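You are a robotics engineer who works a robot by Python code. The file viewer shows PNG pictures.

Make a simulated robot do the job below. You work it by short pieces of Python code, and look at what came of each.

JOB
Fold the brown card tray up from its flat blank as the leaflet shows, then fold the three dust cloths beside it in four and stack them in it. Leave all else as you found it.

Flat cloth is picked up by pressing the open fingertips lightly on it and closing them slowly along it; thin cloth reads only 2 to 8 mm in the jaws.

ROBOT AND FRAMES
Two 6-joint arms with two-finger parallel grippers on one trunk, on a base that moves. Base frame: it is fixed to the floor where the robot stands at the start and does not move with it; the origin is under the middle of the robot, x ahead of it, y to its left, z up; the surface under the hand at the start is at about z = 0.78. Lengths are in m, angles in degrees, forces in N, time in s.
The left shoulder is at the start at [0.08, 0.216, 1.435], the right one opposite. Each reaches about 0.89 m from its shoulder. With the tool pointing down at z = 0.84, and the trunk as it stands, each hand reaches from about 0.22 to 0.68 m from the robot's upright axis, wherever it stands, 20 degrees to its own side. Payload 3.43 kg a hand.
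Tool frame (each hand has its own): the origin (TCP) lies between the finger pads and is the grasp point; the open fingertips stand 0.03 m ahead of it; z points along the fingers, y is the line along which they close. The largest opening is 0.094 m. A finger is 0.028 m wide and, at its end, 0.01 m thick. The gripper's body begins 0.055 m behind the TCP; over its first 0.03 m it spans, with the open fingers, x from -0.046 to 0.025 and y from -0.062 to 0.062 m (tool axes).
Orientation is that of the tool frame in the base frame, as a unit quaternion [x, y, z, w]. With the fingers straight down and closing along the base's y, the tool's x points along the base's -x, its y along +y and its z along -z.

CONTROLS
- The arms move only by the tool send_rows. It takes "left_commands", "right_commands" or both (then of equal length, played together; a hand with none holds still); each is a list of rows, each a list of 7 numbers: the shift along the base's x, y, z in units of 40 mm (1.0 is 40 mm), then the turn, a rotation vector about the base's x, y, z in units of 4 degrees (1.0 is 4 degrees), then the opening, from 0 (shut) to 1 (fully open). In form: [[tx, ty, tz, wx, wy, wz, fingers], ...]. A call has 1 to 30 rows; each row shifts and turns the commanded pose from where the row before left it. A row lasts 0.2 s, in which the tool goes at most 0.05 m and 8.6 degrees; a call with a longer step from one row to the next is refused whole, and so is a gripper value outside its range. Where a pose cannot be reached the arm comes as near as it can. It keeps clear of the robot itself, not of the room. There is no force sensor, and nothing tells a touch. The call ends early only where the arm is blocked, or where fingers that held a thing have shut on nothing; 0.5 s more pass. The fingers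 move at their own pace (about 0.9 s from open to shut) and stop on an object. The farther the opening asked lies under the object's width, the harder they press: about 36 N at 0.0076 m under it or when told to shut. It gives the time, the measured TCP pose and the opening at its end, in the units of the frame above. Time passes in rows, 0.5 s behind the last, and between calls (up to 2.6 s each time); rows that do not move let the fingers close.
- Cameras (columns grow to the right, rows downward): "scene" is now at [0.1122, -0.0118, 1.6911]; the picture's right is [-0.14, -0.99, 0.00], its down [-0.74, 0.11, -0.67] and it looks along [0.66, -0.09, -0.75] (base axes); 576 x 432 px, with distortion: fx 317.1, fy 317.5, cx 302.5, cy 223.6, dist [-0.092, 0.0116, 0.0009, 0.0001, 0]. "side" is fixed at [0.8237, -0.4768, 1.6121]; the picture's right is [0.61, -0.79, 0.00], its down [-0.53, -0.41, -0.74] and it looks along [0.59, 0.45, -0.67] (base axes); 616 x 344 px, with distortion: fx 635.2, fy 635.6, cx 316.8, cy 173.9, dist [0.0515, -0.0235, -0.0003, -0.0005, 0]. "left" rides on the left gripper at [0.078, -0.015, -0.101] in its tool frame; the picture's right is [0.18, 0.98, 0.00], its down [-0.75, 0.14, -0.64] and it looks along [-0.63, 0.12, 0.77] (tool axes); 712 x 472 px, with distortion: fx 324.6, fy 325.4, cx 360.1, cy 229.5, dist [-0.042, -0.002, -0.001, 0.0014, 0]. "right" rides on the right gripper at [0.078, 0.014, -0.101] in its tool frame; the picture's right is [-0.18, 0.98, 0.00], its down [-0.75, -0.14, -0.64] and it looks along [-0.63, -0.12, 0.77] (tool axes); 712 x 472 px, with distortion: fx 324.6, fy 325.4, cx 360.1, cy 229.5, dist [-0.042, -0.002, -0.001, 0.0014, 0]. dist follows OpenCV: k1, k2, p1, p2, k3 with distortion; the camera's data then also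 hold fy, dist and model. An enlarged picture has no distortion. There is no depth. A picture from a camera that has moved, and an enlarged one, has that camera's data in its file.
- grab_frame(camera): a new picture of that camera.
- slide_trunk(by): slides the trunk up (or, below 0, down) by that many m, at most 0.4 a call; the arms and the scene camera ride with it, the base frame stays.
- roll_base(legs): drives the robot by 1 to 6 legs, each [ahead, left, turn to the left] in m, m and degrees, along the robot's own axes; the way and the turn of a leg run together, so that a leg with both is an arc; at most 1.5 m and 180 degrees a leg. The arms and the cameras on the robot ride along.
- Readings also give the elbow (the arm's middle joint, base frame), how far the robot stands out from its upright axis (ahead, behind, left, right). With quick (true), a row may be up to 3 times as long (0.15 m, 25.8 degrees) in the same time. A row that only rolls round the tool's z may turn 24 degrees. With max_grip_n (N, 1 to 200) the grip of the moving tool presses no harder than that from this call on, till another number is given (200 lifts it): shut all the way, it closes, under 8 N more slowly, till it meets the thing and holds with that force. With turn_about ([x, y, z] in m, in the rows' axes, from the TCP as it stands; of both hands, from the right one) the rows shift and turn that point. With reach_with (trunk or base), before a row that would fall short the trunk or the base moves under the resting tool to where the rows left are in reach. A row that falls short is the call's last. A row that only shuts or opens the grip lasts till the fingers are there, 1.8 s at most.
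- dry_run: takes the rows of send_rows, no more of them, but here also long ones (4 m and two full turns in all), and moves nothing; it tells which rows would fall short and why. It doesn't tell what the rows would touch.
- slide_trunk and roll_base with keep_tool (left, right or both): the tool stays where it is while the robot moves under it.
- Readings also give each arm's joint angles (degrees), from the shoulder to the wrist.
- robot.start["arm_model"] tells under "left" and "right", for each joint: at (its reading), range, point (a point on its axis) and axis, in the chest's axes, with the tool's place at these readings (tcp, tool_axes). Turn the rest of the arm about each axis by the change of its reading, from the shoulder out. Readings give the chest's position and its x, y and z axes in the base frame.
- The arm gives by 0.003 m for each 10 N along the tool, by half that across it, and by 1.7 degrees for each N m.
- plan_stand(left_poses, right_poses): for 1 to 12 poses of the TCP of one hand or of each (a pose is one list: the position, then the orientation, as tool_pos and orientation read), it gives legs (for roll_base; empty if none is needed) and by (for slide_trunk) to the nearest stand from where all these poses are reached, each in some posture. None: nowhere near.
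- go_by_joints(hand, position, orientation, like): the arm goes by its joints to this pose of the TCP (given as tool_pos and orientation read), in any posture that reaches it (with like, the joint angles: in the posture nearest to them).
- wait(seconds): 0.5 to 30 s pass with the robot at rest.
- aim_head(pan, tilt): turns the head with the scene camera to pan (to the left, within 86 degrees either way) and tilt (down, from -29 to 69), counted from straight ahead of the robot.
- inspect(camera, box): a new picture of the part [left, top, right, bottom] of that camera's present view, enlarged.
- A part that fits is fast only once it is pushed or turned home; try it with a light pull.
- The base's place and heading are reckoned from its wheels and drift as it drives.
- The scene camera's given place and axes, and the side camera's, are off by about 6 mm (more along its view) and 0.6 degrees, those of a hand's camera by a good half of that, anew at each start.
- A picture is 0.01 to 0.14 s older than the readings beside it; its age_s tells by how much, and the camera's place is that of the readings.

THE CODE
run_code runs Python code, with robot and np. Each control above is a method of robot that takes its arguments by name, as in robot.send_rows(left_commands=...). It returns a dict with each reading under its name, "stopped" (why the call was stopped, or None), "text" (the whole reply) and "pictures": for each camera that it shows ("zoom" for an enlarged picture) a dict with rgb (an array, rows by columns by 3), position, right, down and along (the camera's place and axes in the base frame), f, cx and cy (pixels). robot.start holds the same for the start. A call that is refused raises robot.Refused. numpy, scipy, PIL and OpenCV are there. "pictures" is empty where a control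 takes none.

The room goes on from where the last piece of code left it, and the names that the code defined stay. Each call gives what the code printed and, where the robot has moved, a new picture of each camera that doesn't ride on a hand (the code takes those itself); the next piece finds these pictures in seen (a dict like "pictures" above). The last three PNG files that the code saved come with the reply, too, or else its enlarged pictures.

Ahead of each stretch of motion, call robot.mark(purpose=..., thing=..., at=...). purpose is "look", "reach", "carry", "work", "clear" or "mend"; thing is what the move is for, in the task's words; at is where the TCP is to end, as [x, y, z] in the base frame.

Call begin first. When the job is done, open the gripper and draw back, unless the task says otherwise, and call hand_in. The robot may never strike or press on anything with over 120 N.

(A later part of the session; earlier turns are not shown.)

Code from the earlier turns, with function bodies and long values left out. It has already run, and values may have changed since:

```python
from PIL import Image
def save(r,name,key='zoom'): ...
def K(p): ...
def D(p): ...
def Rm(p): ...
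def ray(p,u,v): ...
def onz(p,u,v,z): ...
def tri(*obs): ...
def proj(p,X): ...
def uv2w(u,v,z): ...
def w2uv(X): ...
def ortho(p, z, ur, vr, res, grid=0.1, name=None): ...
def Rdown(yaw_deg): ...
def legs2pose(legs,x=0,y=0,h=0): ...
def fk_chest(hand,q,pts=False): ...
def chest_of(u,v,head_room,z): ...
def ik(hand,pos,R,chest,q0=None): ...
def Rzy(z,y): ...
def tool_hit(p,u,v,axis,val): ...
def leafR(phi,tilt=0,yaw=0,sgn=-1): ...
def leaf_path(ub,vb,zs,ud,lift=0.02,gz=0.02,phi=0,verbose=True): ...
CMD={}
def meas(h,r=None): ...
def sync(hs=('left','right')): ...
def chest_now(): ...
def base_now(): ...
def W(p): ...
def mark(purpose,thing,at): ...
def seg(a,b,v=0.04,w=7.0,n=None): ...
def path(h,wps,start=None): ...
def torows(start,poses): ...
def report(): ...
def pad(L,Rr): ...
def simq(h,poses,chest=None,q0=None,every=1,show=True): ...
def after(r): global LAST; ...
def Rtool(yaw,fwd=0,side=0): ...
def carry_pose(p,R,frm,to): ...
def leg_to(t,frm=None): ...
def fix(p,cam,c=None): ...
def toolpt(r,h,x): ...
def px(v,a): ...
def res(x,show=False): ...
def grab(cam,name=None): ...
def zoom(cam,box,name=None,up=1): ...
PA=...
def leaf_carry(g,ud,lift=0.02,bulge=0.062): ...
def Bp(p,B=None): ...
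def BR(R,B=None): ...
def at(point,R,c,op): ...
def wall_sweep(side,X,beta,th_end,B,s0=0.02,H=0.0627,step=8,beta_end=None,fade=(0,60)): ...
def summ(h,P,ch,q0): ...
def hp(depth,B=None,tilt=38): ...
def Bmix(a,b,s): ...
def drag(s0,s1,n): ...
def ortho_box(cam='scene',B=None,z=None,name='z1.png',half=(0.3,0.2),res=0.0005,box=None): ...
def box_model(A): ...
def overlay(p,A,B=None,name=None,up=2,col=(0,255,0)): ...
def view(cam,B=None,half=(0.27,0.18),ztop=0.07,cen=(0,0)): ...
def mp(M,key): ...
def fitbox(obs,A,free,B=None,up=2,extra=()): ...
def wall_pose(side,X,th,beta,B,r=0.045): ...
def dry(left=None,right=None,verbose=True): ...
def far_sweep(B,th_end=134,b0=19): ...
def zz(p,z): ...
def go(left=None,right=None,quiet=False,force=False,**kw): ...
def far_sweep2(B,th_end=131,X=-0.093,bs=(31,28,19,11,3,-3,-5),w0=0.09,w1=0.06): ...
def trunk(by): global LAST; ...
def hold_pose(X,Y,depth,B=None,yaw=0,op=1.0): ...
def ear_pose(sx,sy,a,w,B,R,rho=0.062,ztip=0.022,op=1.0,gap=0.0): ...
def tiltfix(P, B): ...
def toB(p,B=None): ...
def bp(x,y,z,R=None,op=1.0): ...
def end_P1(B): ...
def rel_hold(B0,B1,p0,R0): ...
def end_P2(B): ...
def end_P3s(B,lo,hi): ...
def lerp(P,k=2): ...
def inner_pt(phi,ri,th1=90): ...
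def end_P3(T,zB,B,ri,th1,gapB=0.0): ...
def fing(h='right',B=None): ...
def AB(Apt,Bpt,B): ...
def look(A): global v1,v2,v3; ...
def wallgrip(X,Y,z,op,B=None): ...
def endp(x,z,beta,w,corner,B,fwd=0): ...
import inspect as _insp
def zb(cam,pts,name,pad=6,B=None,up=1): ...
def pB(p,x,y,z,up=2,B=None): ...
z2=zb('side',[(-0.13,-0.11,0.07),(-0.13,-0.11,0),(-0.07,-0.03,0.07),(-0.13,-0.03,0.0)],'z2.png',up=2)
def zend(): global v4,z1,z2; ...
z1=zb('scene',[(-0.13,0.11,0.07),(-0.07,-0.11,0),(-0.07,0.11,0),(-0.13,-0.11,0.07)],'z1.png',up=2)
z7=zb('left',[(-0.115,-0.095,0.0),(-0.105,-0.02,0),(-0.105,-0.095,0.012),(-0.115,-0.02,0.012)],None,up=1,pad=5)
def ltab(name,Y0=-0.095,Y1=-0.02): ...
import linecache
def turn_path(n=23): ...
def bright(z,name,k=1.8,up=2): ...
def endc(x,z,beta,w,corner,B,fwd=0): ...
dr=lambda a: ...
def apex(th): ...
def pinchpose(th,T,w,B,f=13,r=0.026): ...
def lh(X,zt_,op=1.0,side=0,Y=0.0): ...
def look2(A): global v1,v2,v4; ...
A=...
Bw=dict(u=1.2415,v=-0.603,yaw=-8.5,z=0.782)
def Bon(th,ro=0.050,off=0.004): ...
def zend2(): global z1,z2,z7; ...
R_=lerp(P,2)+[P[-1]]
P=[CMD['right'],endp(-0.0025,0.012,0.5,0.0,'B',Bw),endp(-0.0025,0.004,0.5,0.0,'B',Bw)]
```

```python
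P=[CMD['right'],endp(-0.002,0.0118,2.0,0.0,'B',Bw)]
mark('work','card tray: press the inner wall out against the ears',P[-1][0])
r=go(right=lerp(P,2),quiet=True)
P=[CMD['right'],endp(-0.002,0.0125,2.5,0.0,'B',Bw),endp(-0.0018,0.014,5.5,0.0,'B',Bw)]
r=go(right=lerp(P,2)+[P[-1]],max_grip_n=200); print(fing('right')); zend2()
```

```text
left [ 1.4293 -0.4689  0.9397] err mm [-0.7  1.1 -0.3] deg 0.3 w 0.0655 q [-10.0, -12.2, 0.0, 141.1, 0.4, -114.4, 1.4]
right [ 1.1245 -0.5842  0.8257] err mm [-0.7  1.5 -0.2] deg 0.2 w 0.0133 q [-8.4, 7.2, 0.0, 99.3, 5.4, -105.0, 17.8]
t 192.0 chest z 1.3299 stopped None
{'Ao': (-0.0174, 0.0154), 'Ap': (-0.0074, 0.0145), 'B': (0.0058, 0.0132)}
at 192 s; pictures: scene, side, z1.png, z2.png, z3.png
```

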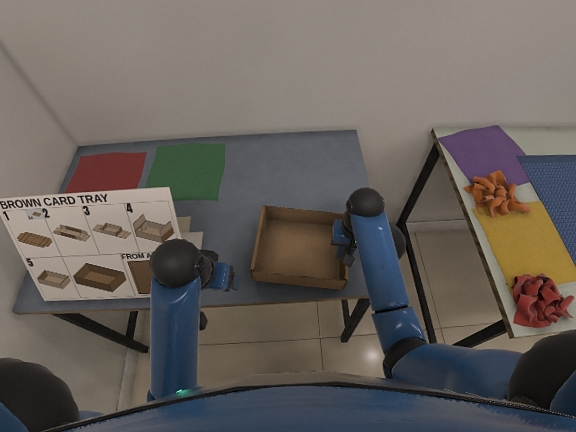

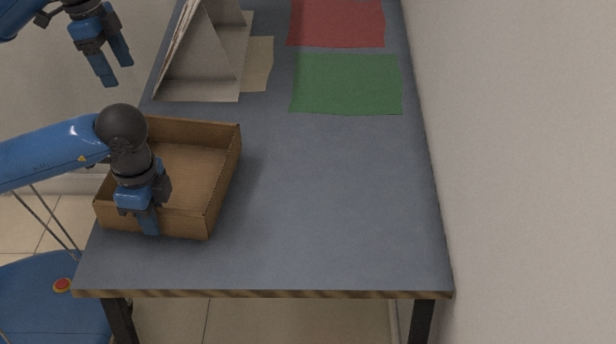

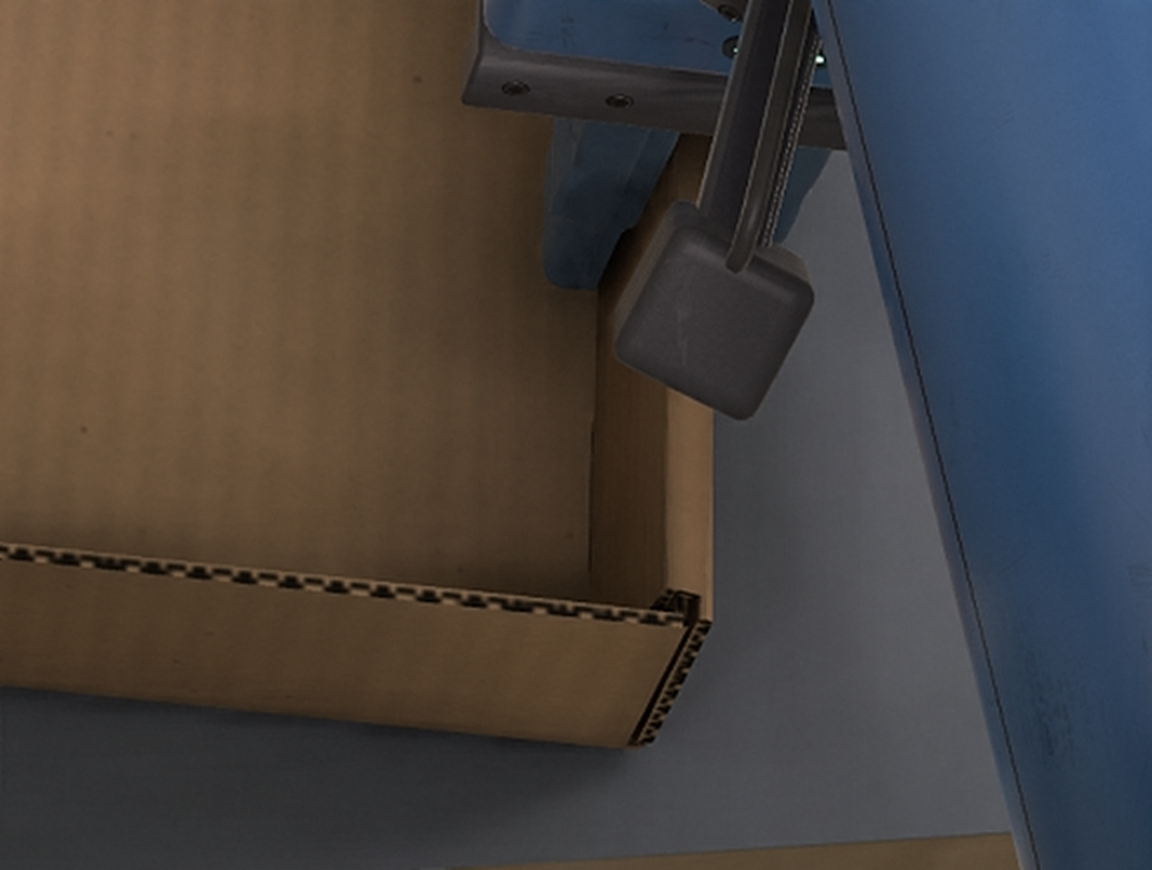

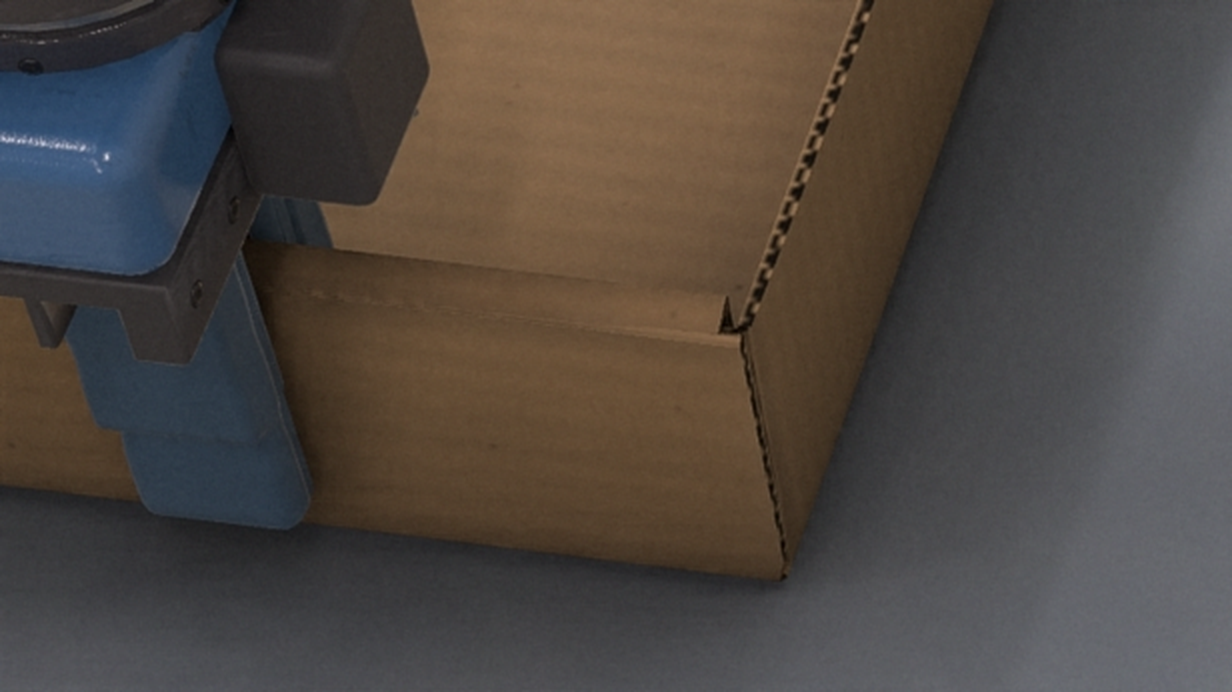

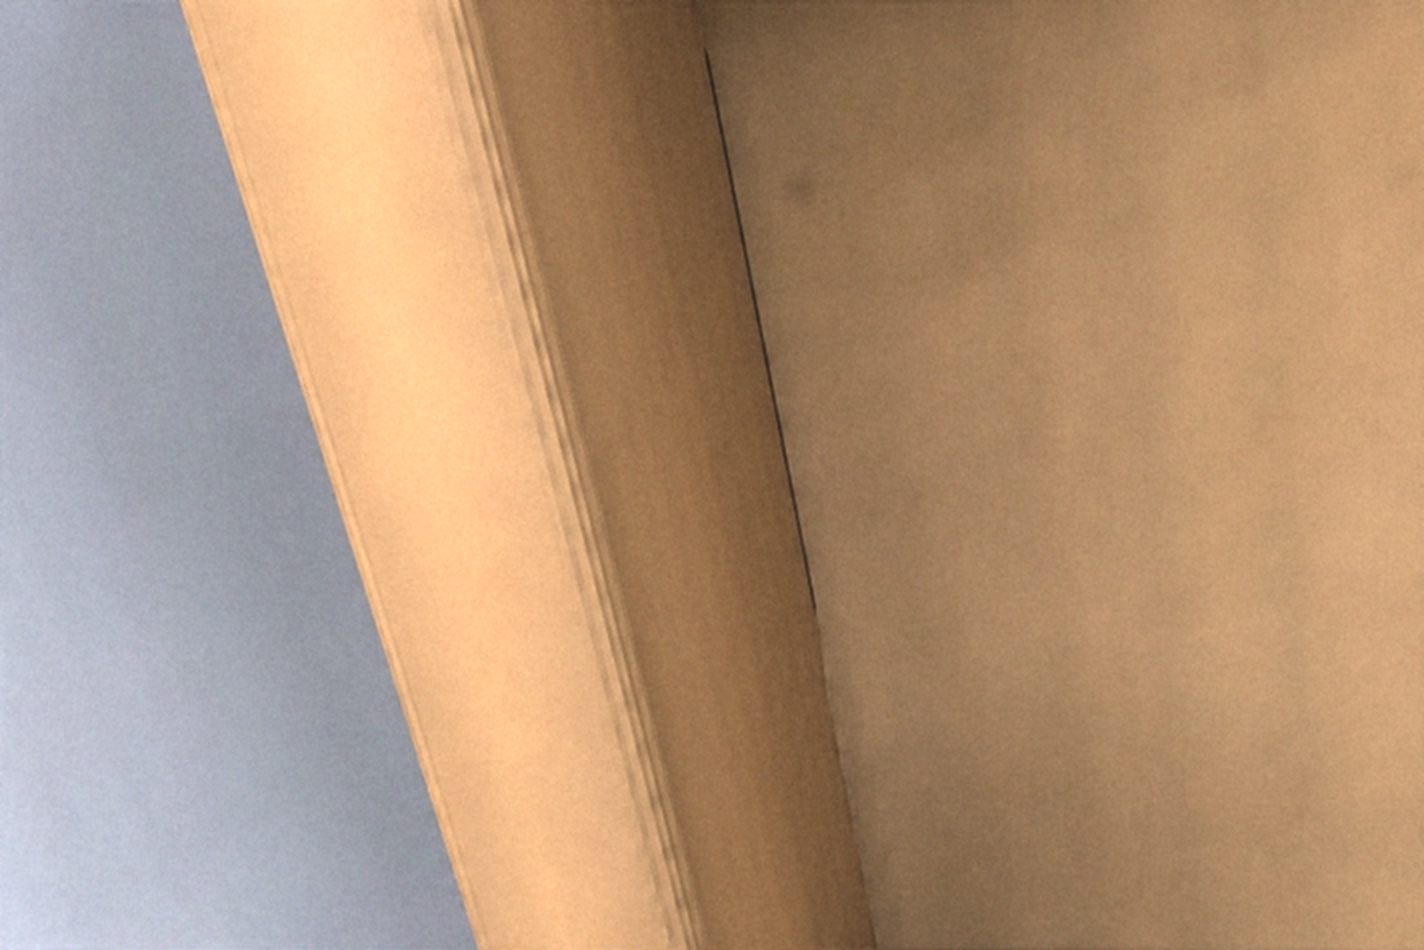

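```python
P=[CMD['right'],endp(-0.002,0.0115,1.5,0.0,'B',Bw),endp(-0.001,0.0095,-2.0,0.0,'B',Bw)]
mark('work','card tray: press the inner wall down into its slots',endp(-0.002,0.003,0.5,0.0,'B',Bw)[0])
r=go(right=lerp(P,2),quiet=True)
P=[CMD['right'],endp(-0.002,0.009,0.5,0.0,'B',Bw),endp(-0.002,0.003,0.5,0.0,'B',Bw)]
r=go(right=lerp(P,3)+[P[-1]],max_grip_n=12); print(fing('right')); zend2()
```

```text
left [ 1.4296 -0.4676  0.94  ] err mm [-0.4  2.4  0. ] deg 0.3 w 0.0655 q [-10.0, -12.3, 0.0, 141.0, 0.4, -114.3, 1.4]
right [ 1.1272 -0.5844  0.8212] err mm [-0.8  1.6  6.2] deg 0.6 w 0.0137 q [-11.2, 8.0, 0.0, 97.5, 0.3, -105.0, 19.1]
t 194.5 chest z 1.33 stopped None
{'Ao': (-0.0178, 0.0093), 'Ap': (-0.0078, 0.0093), 'B': (0.0059, 0.0091)}
at 195 s; pictures: scene, side, z1.png, z2.png, z3.png
```

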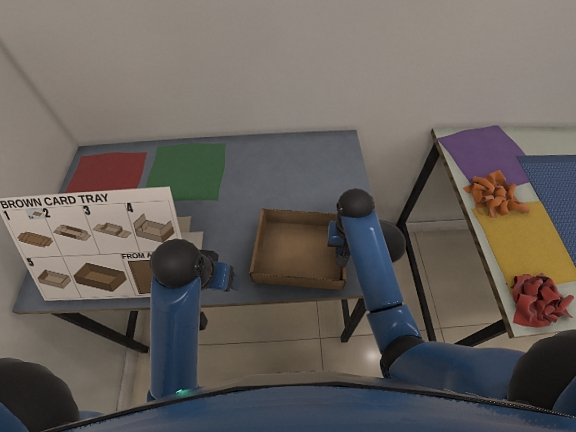

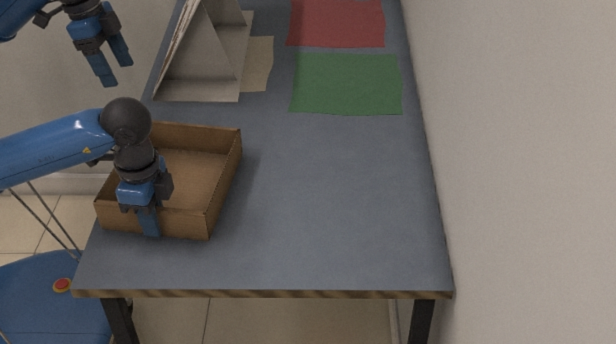

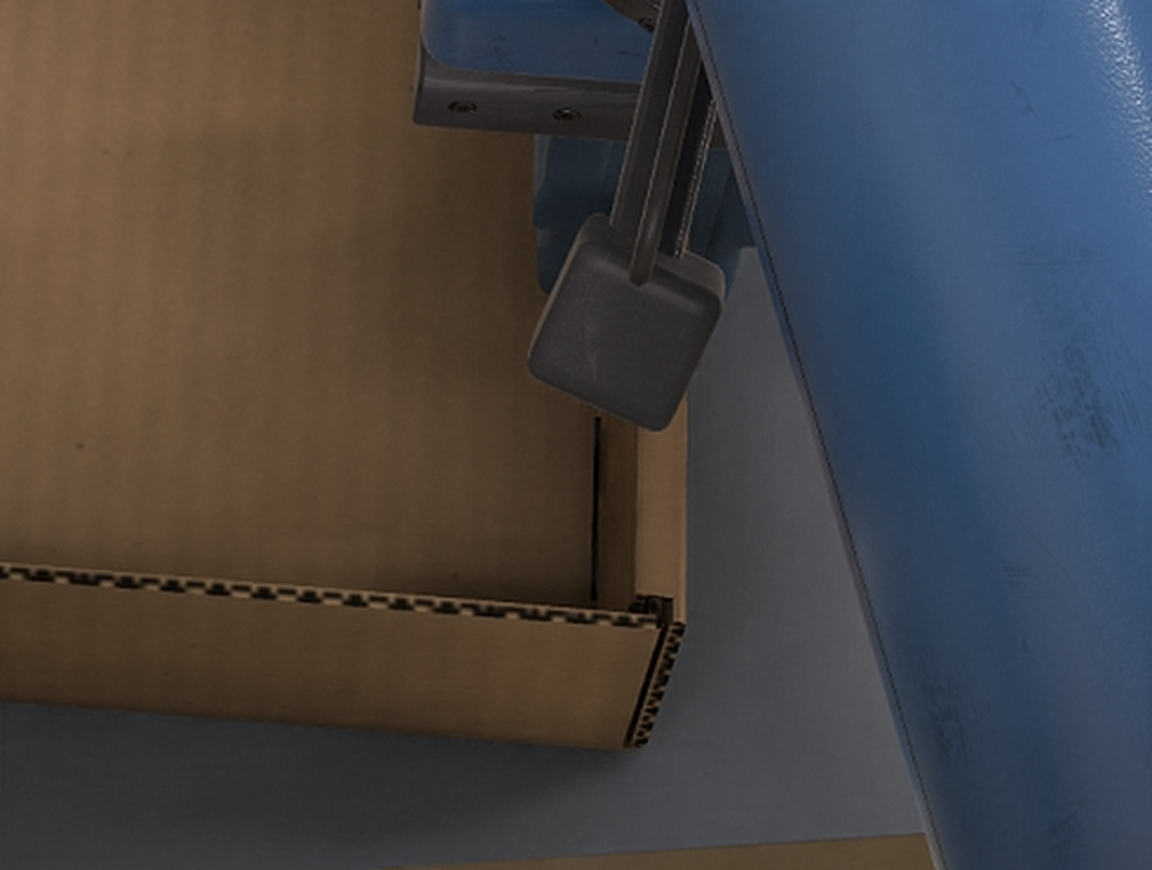

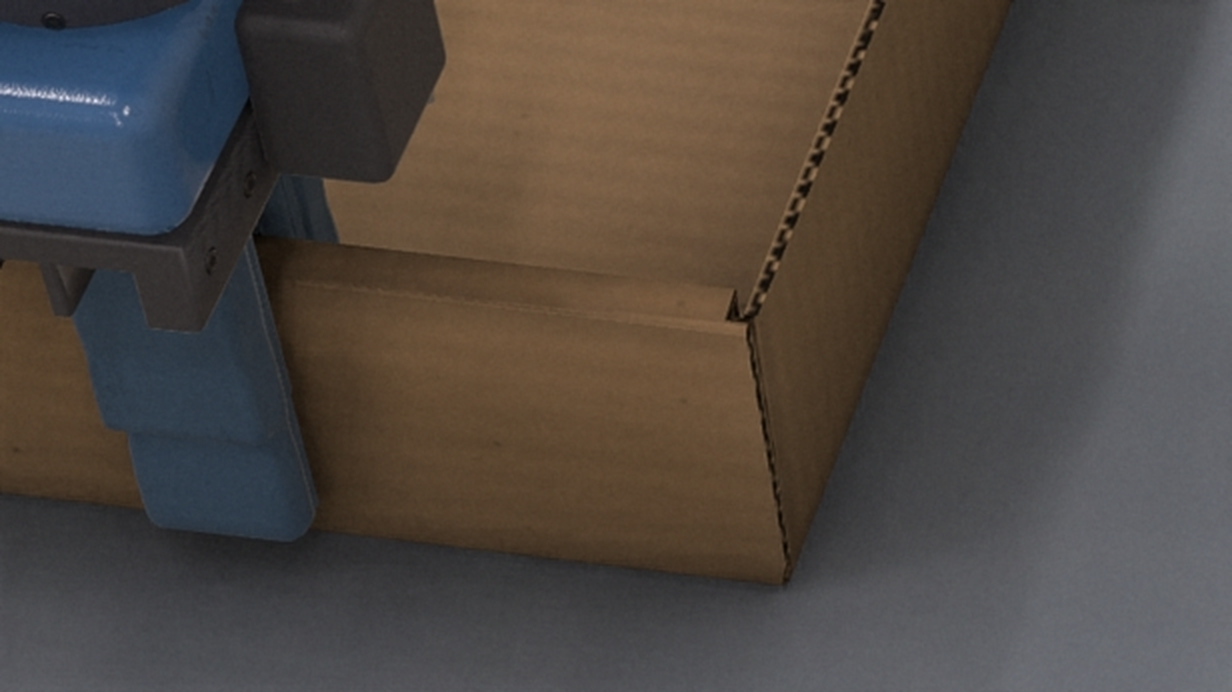

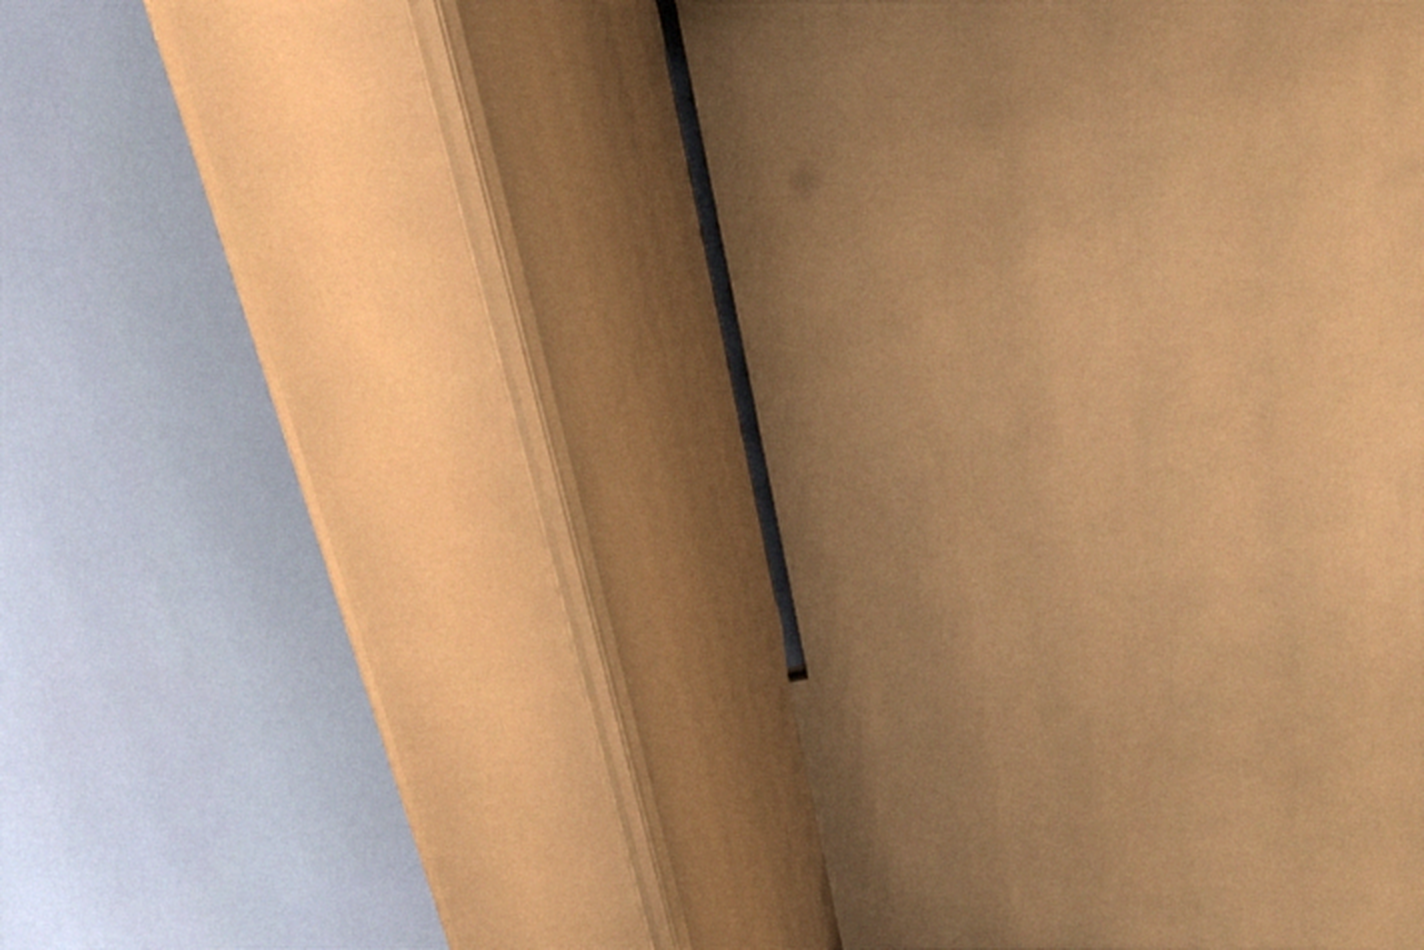

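```python
p,R,w=meas('right'); ex=Bp([1,0,0],Bw)-Bp([0,0,0],Bw); ey=Bp([0,1,0],Bw)-Bp([0,0,0],Bw)
cen=p+0.1135*ex; Bw=dict(u=cen[0],v=cen[1],yaw=Bw['yaw'],z=0.782); BX=dict(Bw,z=0.7808); print(Bw)
def tp(x,z,b,w,f): return endp(x,z,b,w,'M',Bw,f)
R_=[tp(-0.003,0.0095,0.3,0.028,0),tp(-0.003,0.010,0.3,0.028,0),tp(-0.003,0.012,0,0.028,0),tp(-0.003,0.045,0,0.028,2),tp(-0.003,0.076,-2,0.026,6),tp(-0.005,0.079,-7,0.0,6),tp(-0.0055,0.077,-8,0.0,6),tp(-0.0055,0.070,-8,0.0,6),tp(-0.0055,0.063,-8,0.0,6),tp(-0.0055,0.0555,-8,0.0,6)]
summ('right',R_,chest_now(),None)
mark('work','card tray: press the top of the second end wall down',R_[-1][0])
r=go(right=R_,max_grip_n=200)
p,R,w=meas('right'); print(toB(p+R.apply([0,0,0.03]),Bw))
zend2(); v3=grab('left'); overlay(v3,{},dict(BX,z=-5),'z3.png',1.5);
```

```text
{'u': np.float64(1.2394091544187569), 'v': np.float64(-0.6011973217212528), 'yaw': -8.5, 'z': 0.782}
  j1 -17.0 -11.0 j4 97.0 110.0 j5 -11.0 0.0 j6 -115.0 -105.0 j7 19.0 21.0 maxerr 0.0
left [ 1.4301 -0.4674  0.9398] err mm [ 0.1  2.6 -0.2] deg 0.4 w 0.0655 q [-10.0, -12.3, 0.0, 141.0, 0.4, -114.2, 1.4]
right [ 1.1345 -0.5801  0.8759] err mm [0.3 2.2 8.9] deg 0.2 w 0.0 q [-17.5, 8.4, 0.0, 106.4, -10.6, -112.4, 20.7]
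t 197.0 chest z 1.3302 stopped None
[-0.111   0.0022  0.0644]
at 197 s; pictures: scene, side, z1.png, z2.png, z3.png
```

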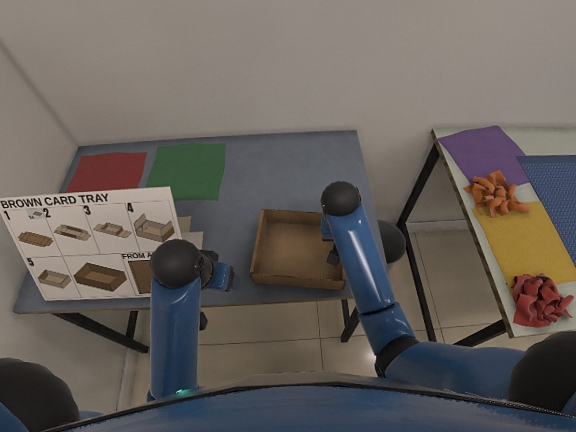

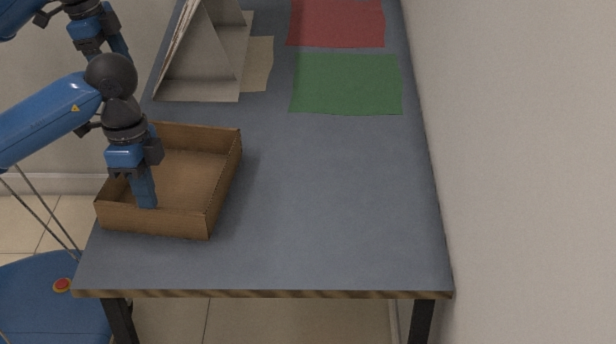

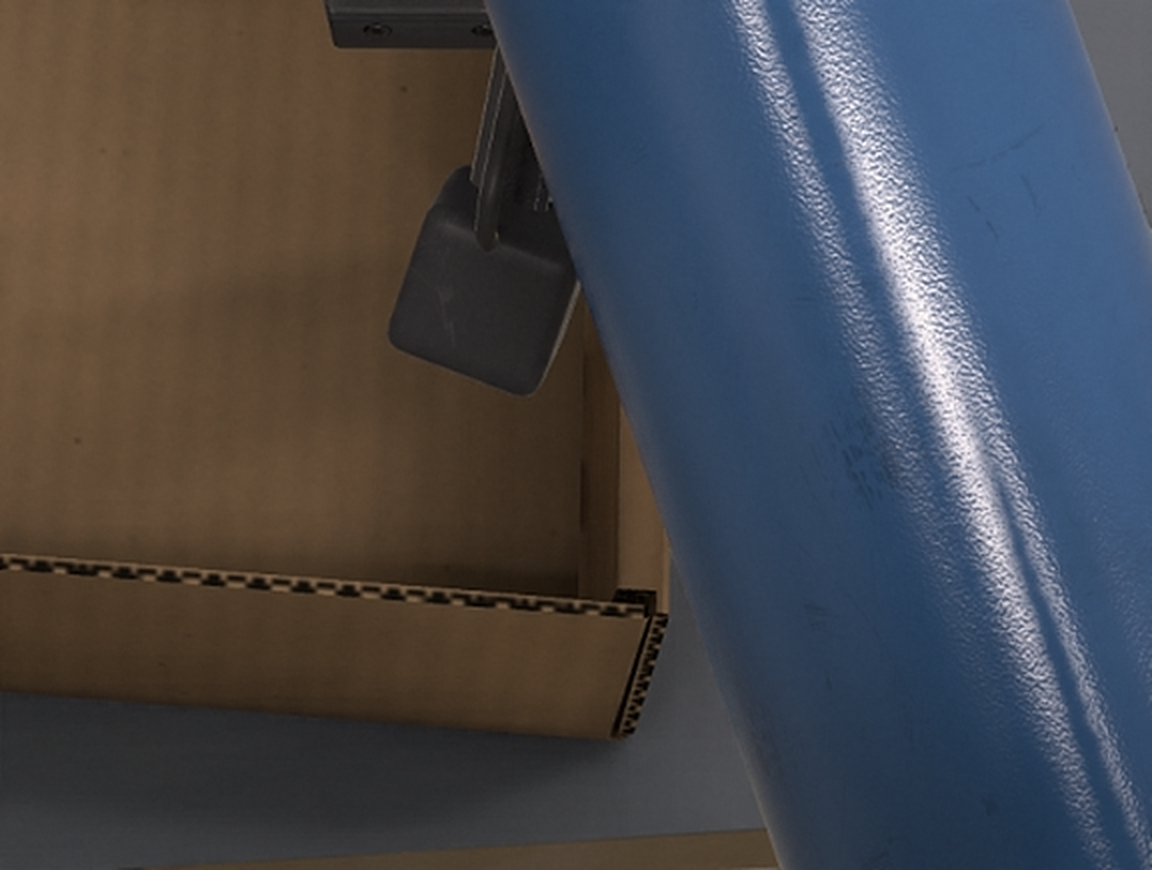

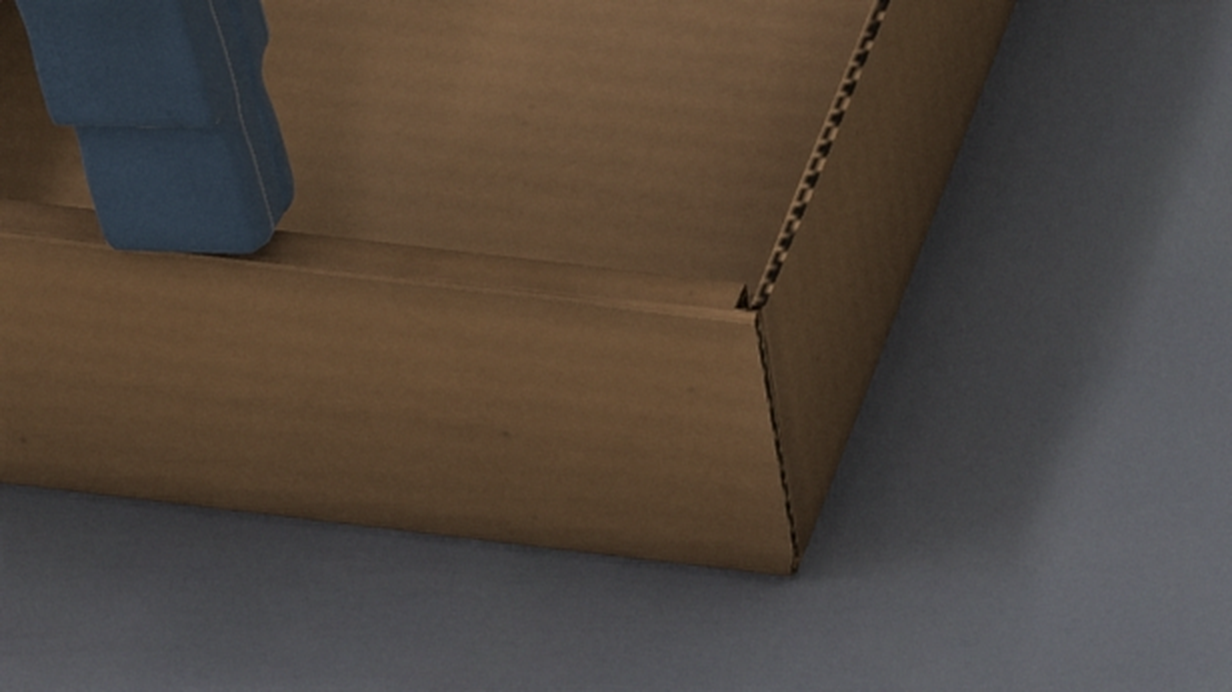

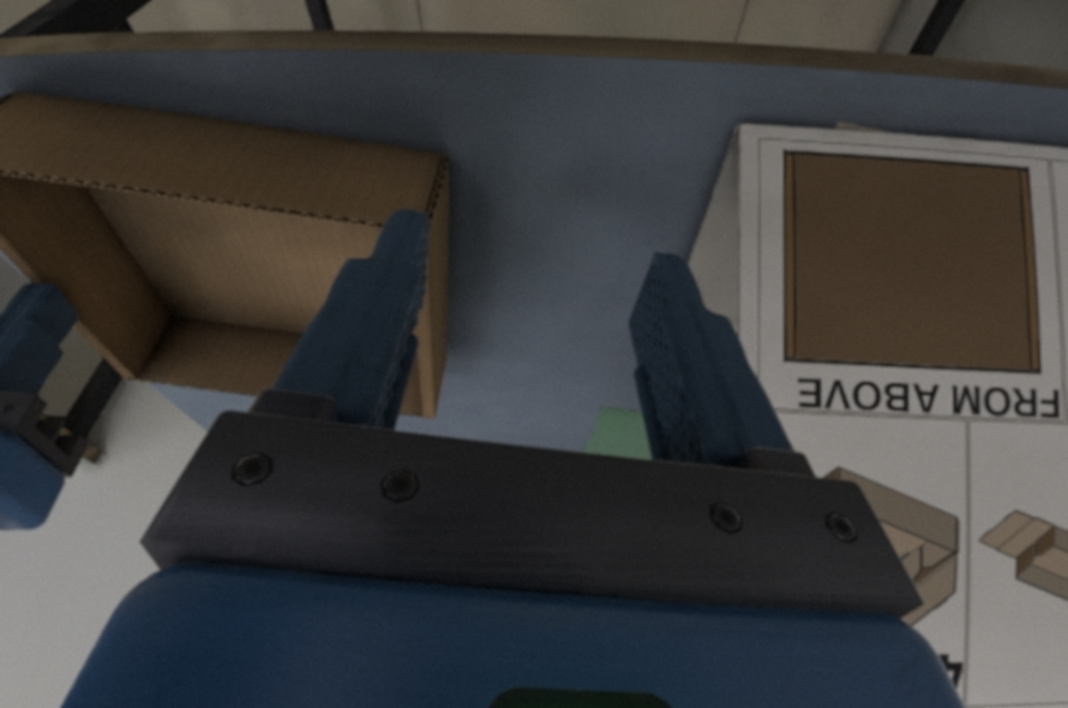

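```python
zL1=ltab('z1.png',-0.09,-0.015)
za=zb('side',[(0.11,-0.08,0.0),(0.11,0.08,0),(0.11,-0.08,0.015),(0.10,0.08,0.0)],None,pad=4); bright(za,'z2.png')
```

```text
at 197 s; pictures: z1.png, z2.png
```

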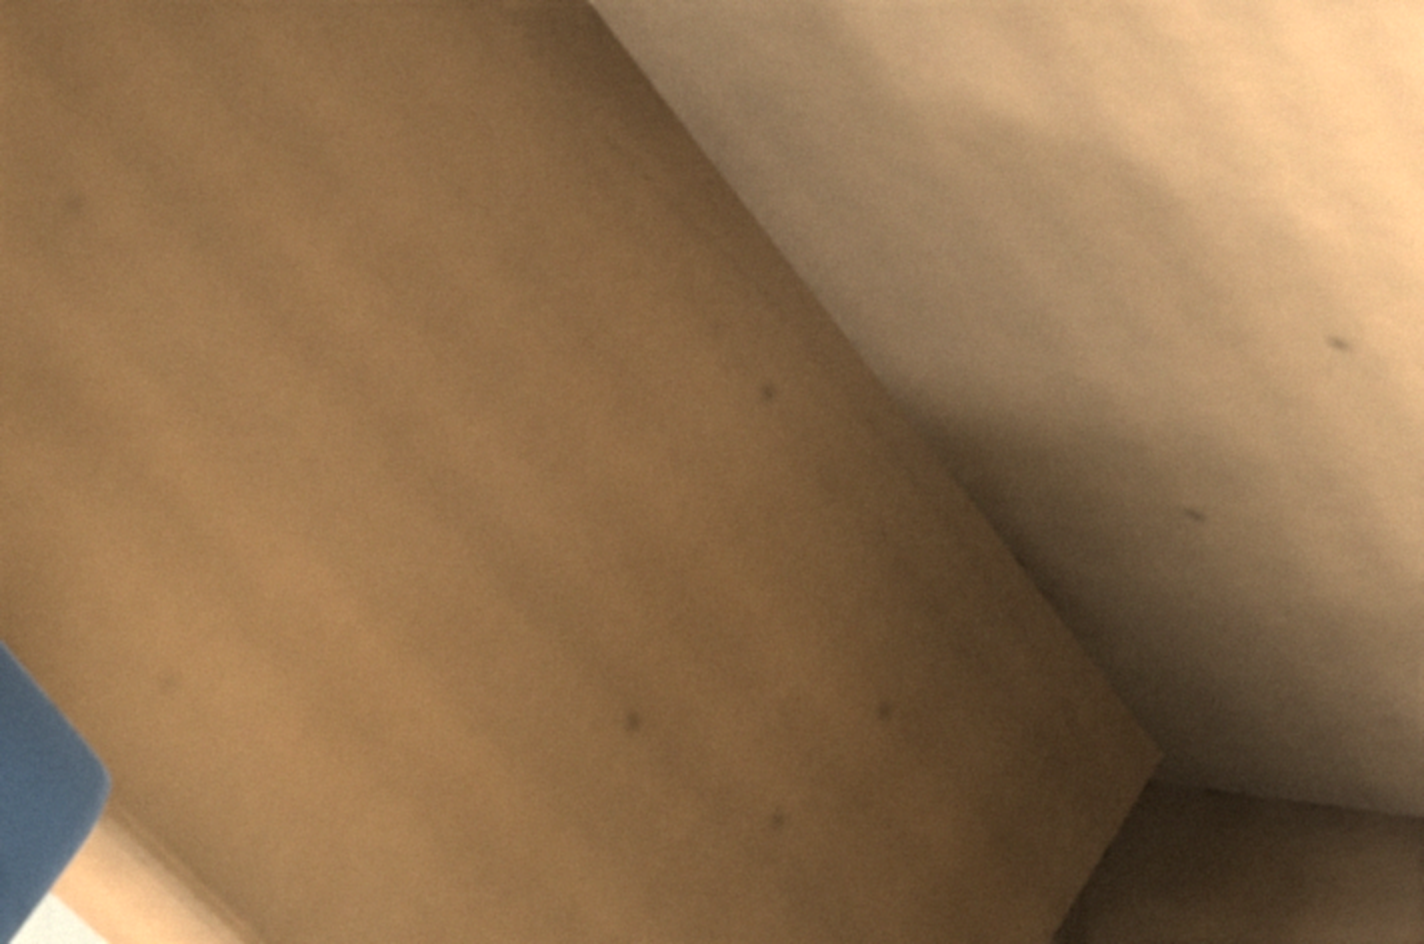

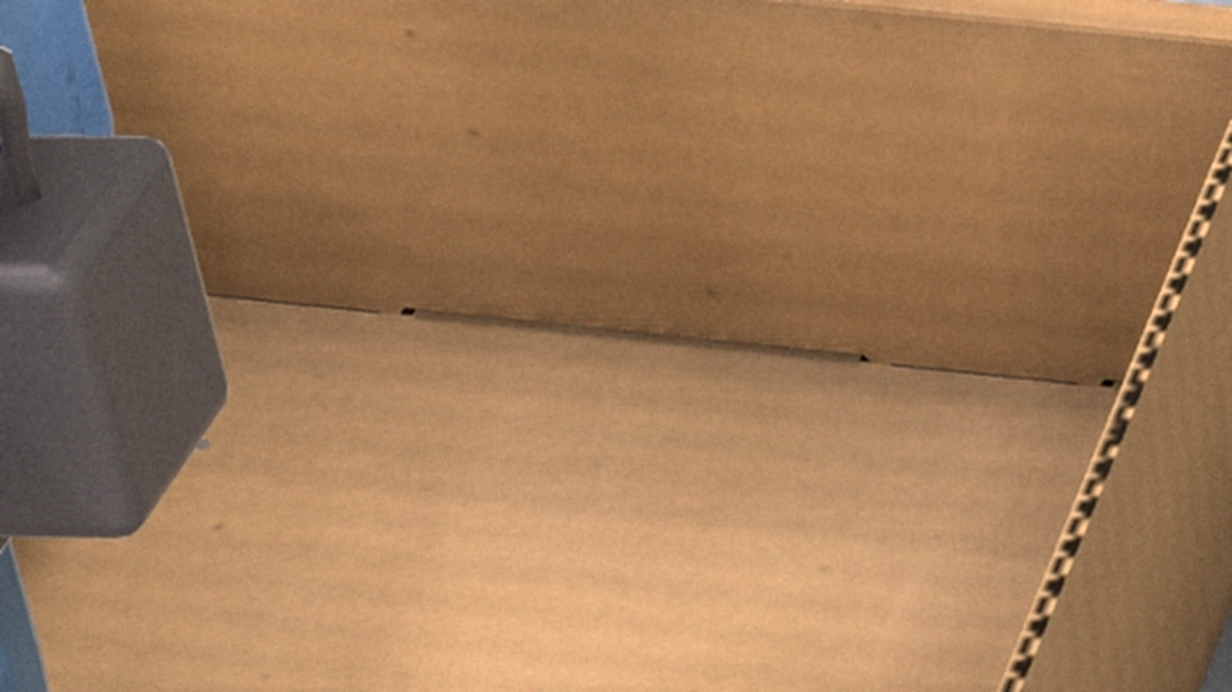

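```python
R_=[tp(-0.0055,0.066,-8,0.0,6),tp(-0.005,0.080,-5,0.0,8)]
mark('clear','card tray: top of the second end wall',R_[-1][0])
r=go(right=R_)
zL1=ltab('z1.png',-0.09,-0.015)
z2=zb('side',[(-0.13,-0.11,0.07),(-0.13,-0.11,0),(-0.07,-0.03,0.07),(-0.13,-0.03,0.0)],'z2.png',up=2)
```

```text
left [ 1.4296 -0.469   0.9398] err mm [-0.4  1.  -0.2] deg 0.3 w 0.0655 q [-10.0, -12.2, 0.0, 141.1, 0.4, -114.4, 1.4]
right [ 1.1319 -0.5788  0.8912] err mm [-0.4  2.2 -0.4] deg 0.3 w 0.0 q [-16.4, 7.1, 0.0, 111.3, -8.7, -112.7, 20.0]
t 198.0 chest z 1.3298 stopped None
at 198 s; pictures: scene, side, z1.png, z2.png
```

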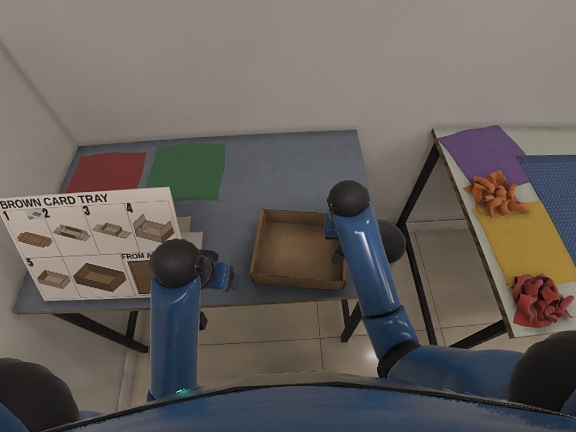

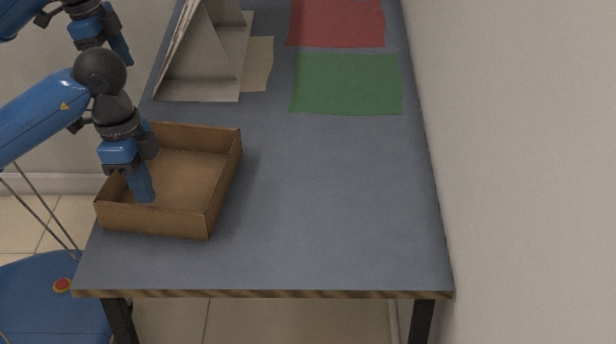

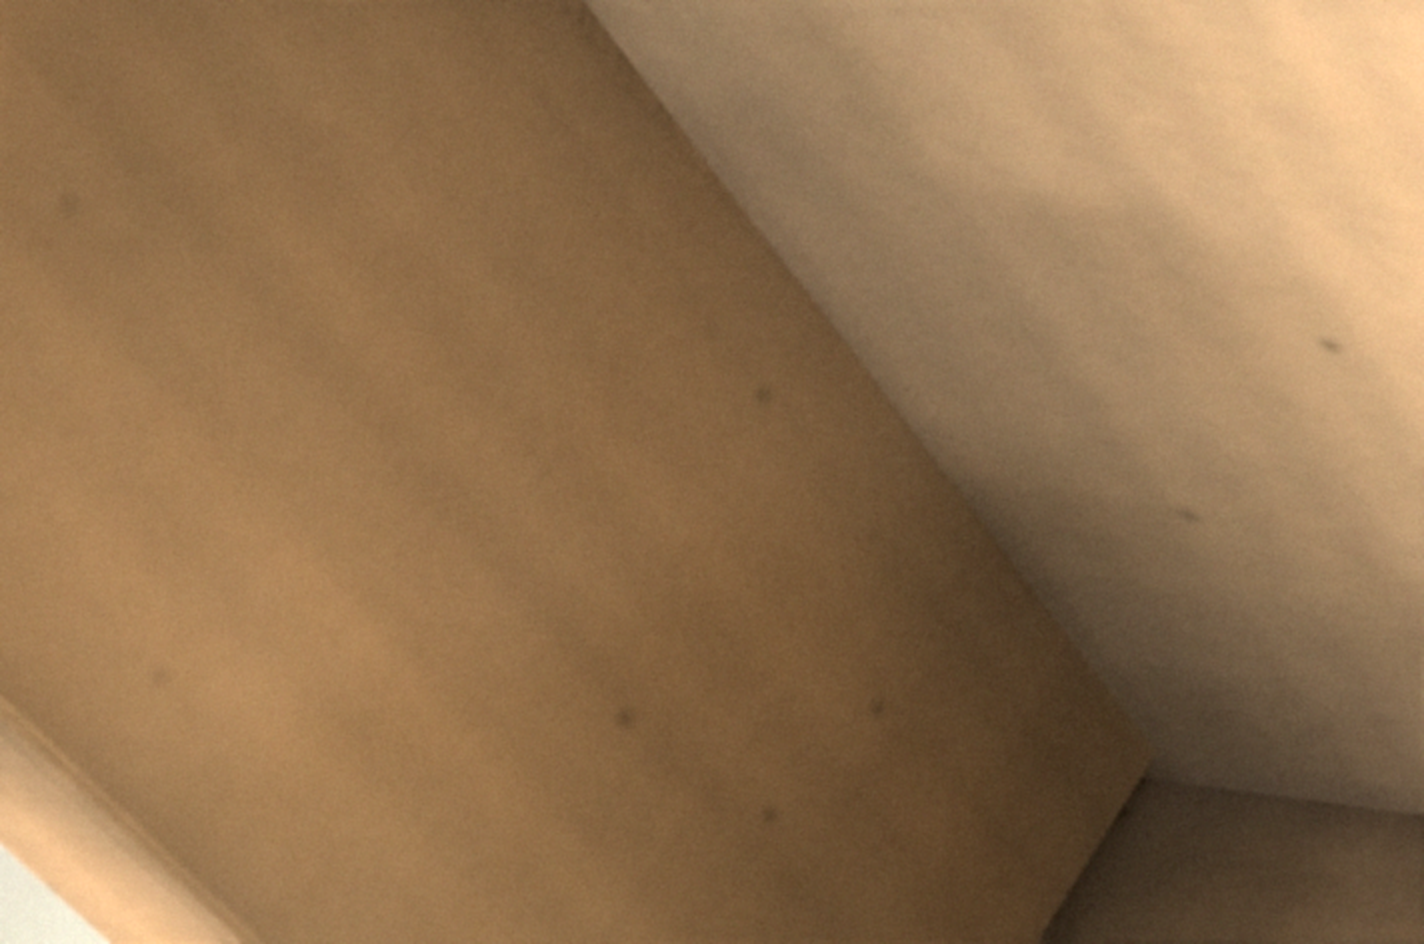

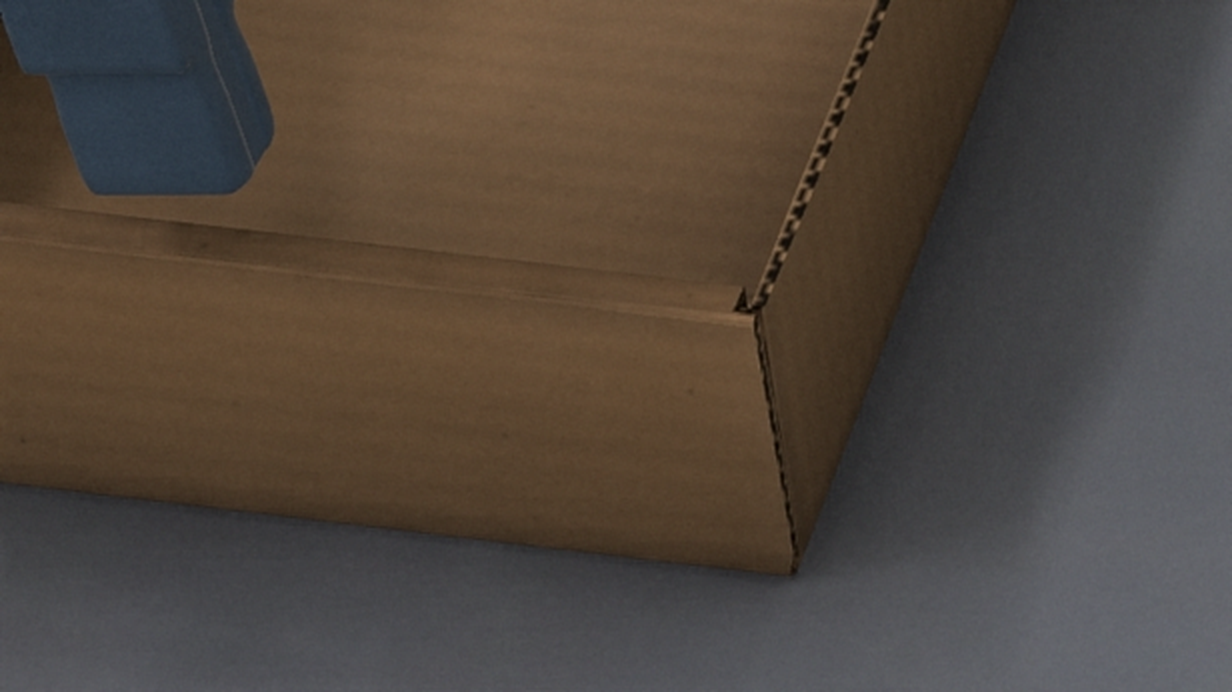

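```python
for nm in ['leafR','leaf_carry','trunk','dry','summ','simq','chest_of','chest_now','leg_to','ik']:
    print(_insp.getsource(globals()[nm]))
print([(p[0].round(4),round(p[2],2)) for p in PA]); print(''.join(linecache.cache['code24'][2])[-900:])
A.update(oR=90,tR=90,iR=90,eRN=90,eRF=90)
v1=view('scene',half=(0.14,0.12)); v2=view('side',half=(0.14,0.12)); overlay(v1,A,BX,'z1.png'); overlay(v2,A,BX,'z2.png')
S=grab('side'); Image.fromarray(S['rgb']).resize((1232,688),Image.LANCZOS).save('z3.png')
```

```text
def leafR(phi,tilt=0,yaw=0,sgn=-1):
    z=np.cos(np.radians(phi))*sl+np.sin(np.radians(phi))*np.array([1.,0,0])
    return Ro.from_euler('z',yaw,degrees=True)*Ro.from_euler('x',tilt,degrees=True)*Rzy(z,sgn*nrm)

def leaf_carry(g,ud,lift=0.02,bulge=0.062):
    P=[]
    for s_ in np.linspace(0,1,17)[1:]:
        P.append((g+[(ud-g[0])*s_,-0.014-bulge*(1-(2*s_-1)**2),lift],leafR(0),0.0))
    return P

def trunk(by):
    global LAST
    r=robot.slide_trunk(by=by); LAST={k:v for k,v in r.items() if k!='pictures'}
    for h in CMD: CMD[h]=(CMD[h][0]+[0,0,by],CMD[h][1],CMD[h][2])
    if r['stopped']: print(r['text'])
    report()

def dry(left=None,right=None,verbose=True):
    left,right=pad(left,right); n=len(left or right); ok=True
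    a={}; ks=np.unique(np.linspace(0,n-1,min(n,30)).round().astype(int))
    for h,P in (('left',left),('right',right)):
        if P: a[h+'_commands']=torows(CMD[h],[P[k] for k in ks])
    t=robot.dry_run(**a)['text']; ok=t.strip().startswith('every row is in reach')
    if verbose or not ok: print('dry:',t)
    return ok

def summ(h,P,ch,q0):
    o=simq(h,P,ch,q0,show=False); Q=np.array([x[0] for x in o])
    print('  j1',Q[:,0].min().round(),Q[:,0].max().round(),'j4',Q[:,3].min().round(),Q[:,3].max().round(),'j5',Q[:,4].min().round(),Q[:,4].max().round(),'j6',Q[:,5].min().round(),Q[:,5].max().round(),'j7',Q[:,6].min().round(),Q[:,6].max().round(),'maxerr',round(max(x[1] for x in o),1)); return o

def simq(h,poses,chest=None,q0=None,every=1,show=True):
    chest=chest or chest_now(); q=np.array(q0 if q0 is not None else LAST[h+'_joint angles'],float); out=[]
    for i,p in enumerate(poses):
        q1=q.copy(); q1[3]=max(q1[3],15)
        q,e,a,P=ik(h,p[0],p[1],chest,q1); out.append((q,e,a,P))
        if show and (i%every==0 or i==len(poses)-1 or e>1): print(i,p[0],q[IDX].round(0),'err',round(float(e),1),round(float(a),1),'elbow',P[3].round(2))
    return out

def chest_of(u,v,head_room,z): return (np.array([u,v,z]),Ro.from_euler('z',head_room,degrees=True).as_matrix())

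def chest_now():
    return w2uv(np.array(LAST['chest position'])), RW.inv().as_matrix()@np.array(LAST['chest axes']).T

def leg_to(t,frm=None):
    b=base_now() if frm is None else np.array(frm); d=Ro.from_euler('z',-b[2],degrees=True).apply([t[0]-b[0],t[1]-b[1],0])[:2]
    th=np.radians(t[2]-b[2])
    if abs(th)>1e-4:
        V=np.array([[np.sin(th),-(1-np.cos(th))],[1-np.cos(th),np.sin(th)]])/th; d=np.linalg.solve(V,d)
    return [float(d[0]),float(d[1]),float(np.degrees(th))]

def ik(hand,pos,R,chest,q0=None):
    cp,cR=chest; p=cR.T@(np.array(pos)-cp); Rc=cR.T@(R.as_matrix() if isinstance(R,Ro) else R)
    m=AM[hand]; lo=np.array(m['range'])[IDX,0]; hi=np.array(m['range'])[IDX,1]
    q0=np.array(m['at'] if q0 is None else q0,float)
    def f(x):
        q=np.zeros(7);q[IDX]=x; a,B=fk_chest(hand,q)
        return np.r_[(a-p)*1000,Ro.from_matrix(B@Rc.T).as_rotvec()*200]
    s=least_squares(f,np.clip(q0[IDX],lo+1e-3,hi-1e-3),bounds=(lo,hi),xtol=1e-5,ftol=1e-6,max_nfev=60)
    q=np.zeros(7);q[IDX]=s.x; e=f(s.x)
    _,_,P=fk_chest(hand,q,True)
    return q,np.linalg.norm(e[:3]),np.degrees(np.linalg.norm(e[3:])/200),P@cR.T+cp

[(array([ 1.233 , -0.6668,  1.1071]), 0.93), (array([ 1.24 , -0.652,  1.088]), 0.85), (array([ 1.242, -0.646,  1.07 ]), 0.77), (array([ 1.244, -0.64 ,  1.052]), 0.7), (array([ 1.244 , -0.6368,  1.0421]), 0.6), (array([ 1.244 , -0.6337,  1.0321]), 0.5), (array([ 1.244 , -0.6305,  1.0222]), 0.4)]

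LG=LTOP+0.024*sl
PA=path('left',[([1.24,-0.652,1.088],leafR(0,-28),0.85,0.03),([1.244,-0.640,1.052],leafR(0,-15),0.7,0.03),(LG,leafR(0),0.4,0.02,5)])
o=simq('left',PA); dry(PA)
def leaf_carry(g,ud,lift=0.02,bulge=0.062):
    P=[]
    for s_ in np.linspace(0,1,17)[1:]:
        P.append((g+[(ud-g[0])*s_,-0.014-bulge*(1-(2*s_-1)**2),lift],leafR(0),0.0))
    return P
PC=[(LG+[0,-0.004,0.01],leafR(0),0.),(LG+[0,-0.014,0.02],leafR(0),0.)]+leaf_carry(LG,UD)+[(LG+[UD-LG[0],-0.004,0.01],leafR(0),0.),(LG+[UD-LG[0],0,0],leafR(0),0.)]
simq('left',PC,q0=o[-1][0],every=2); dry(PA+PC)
at 198 s; pictures: z1.png, z2.png, z3.png
```

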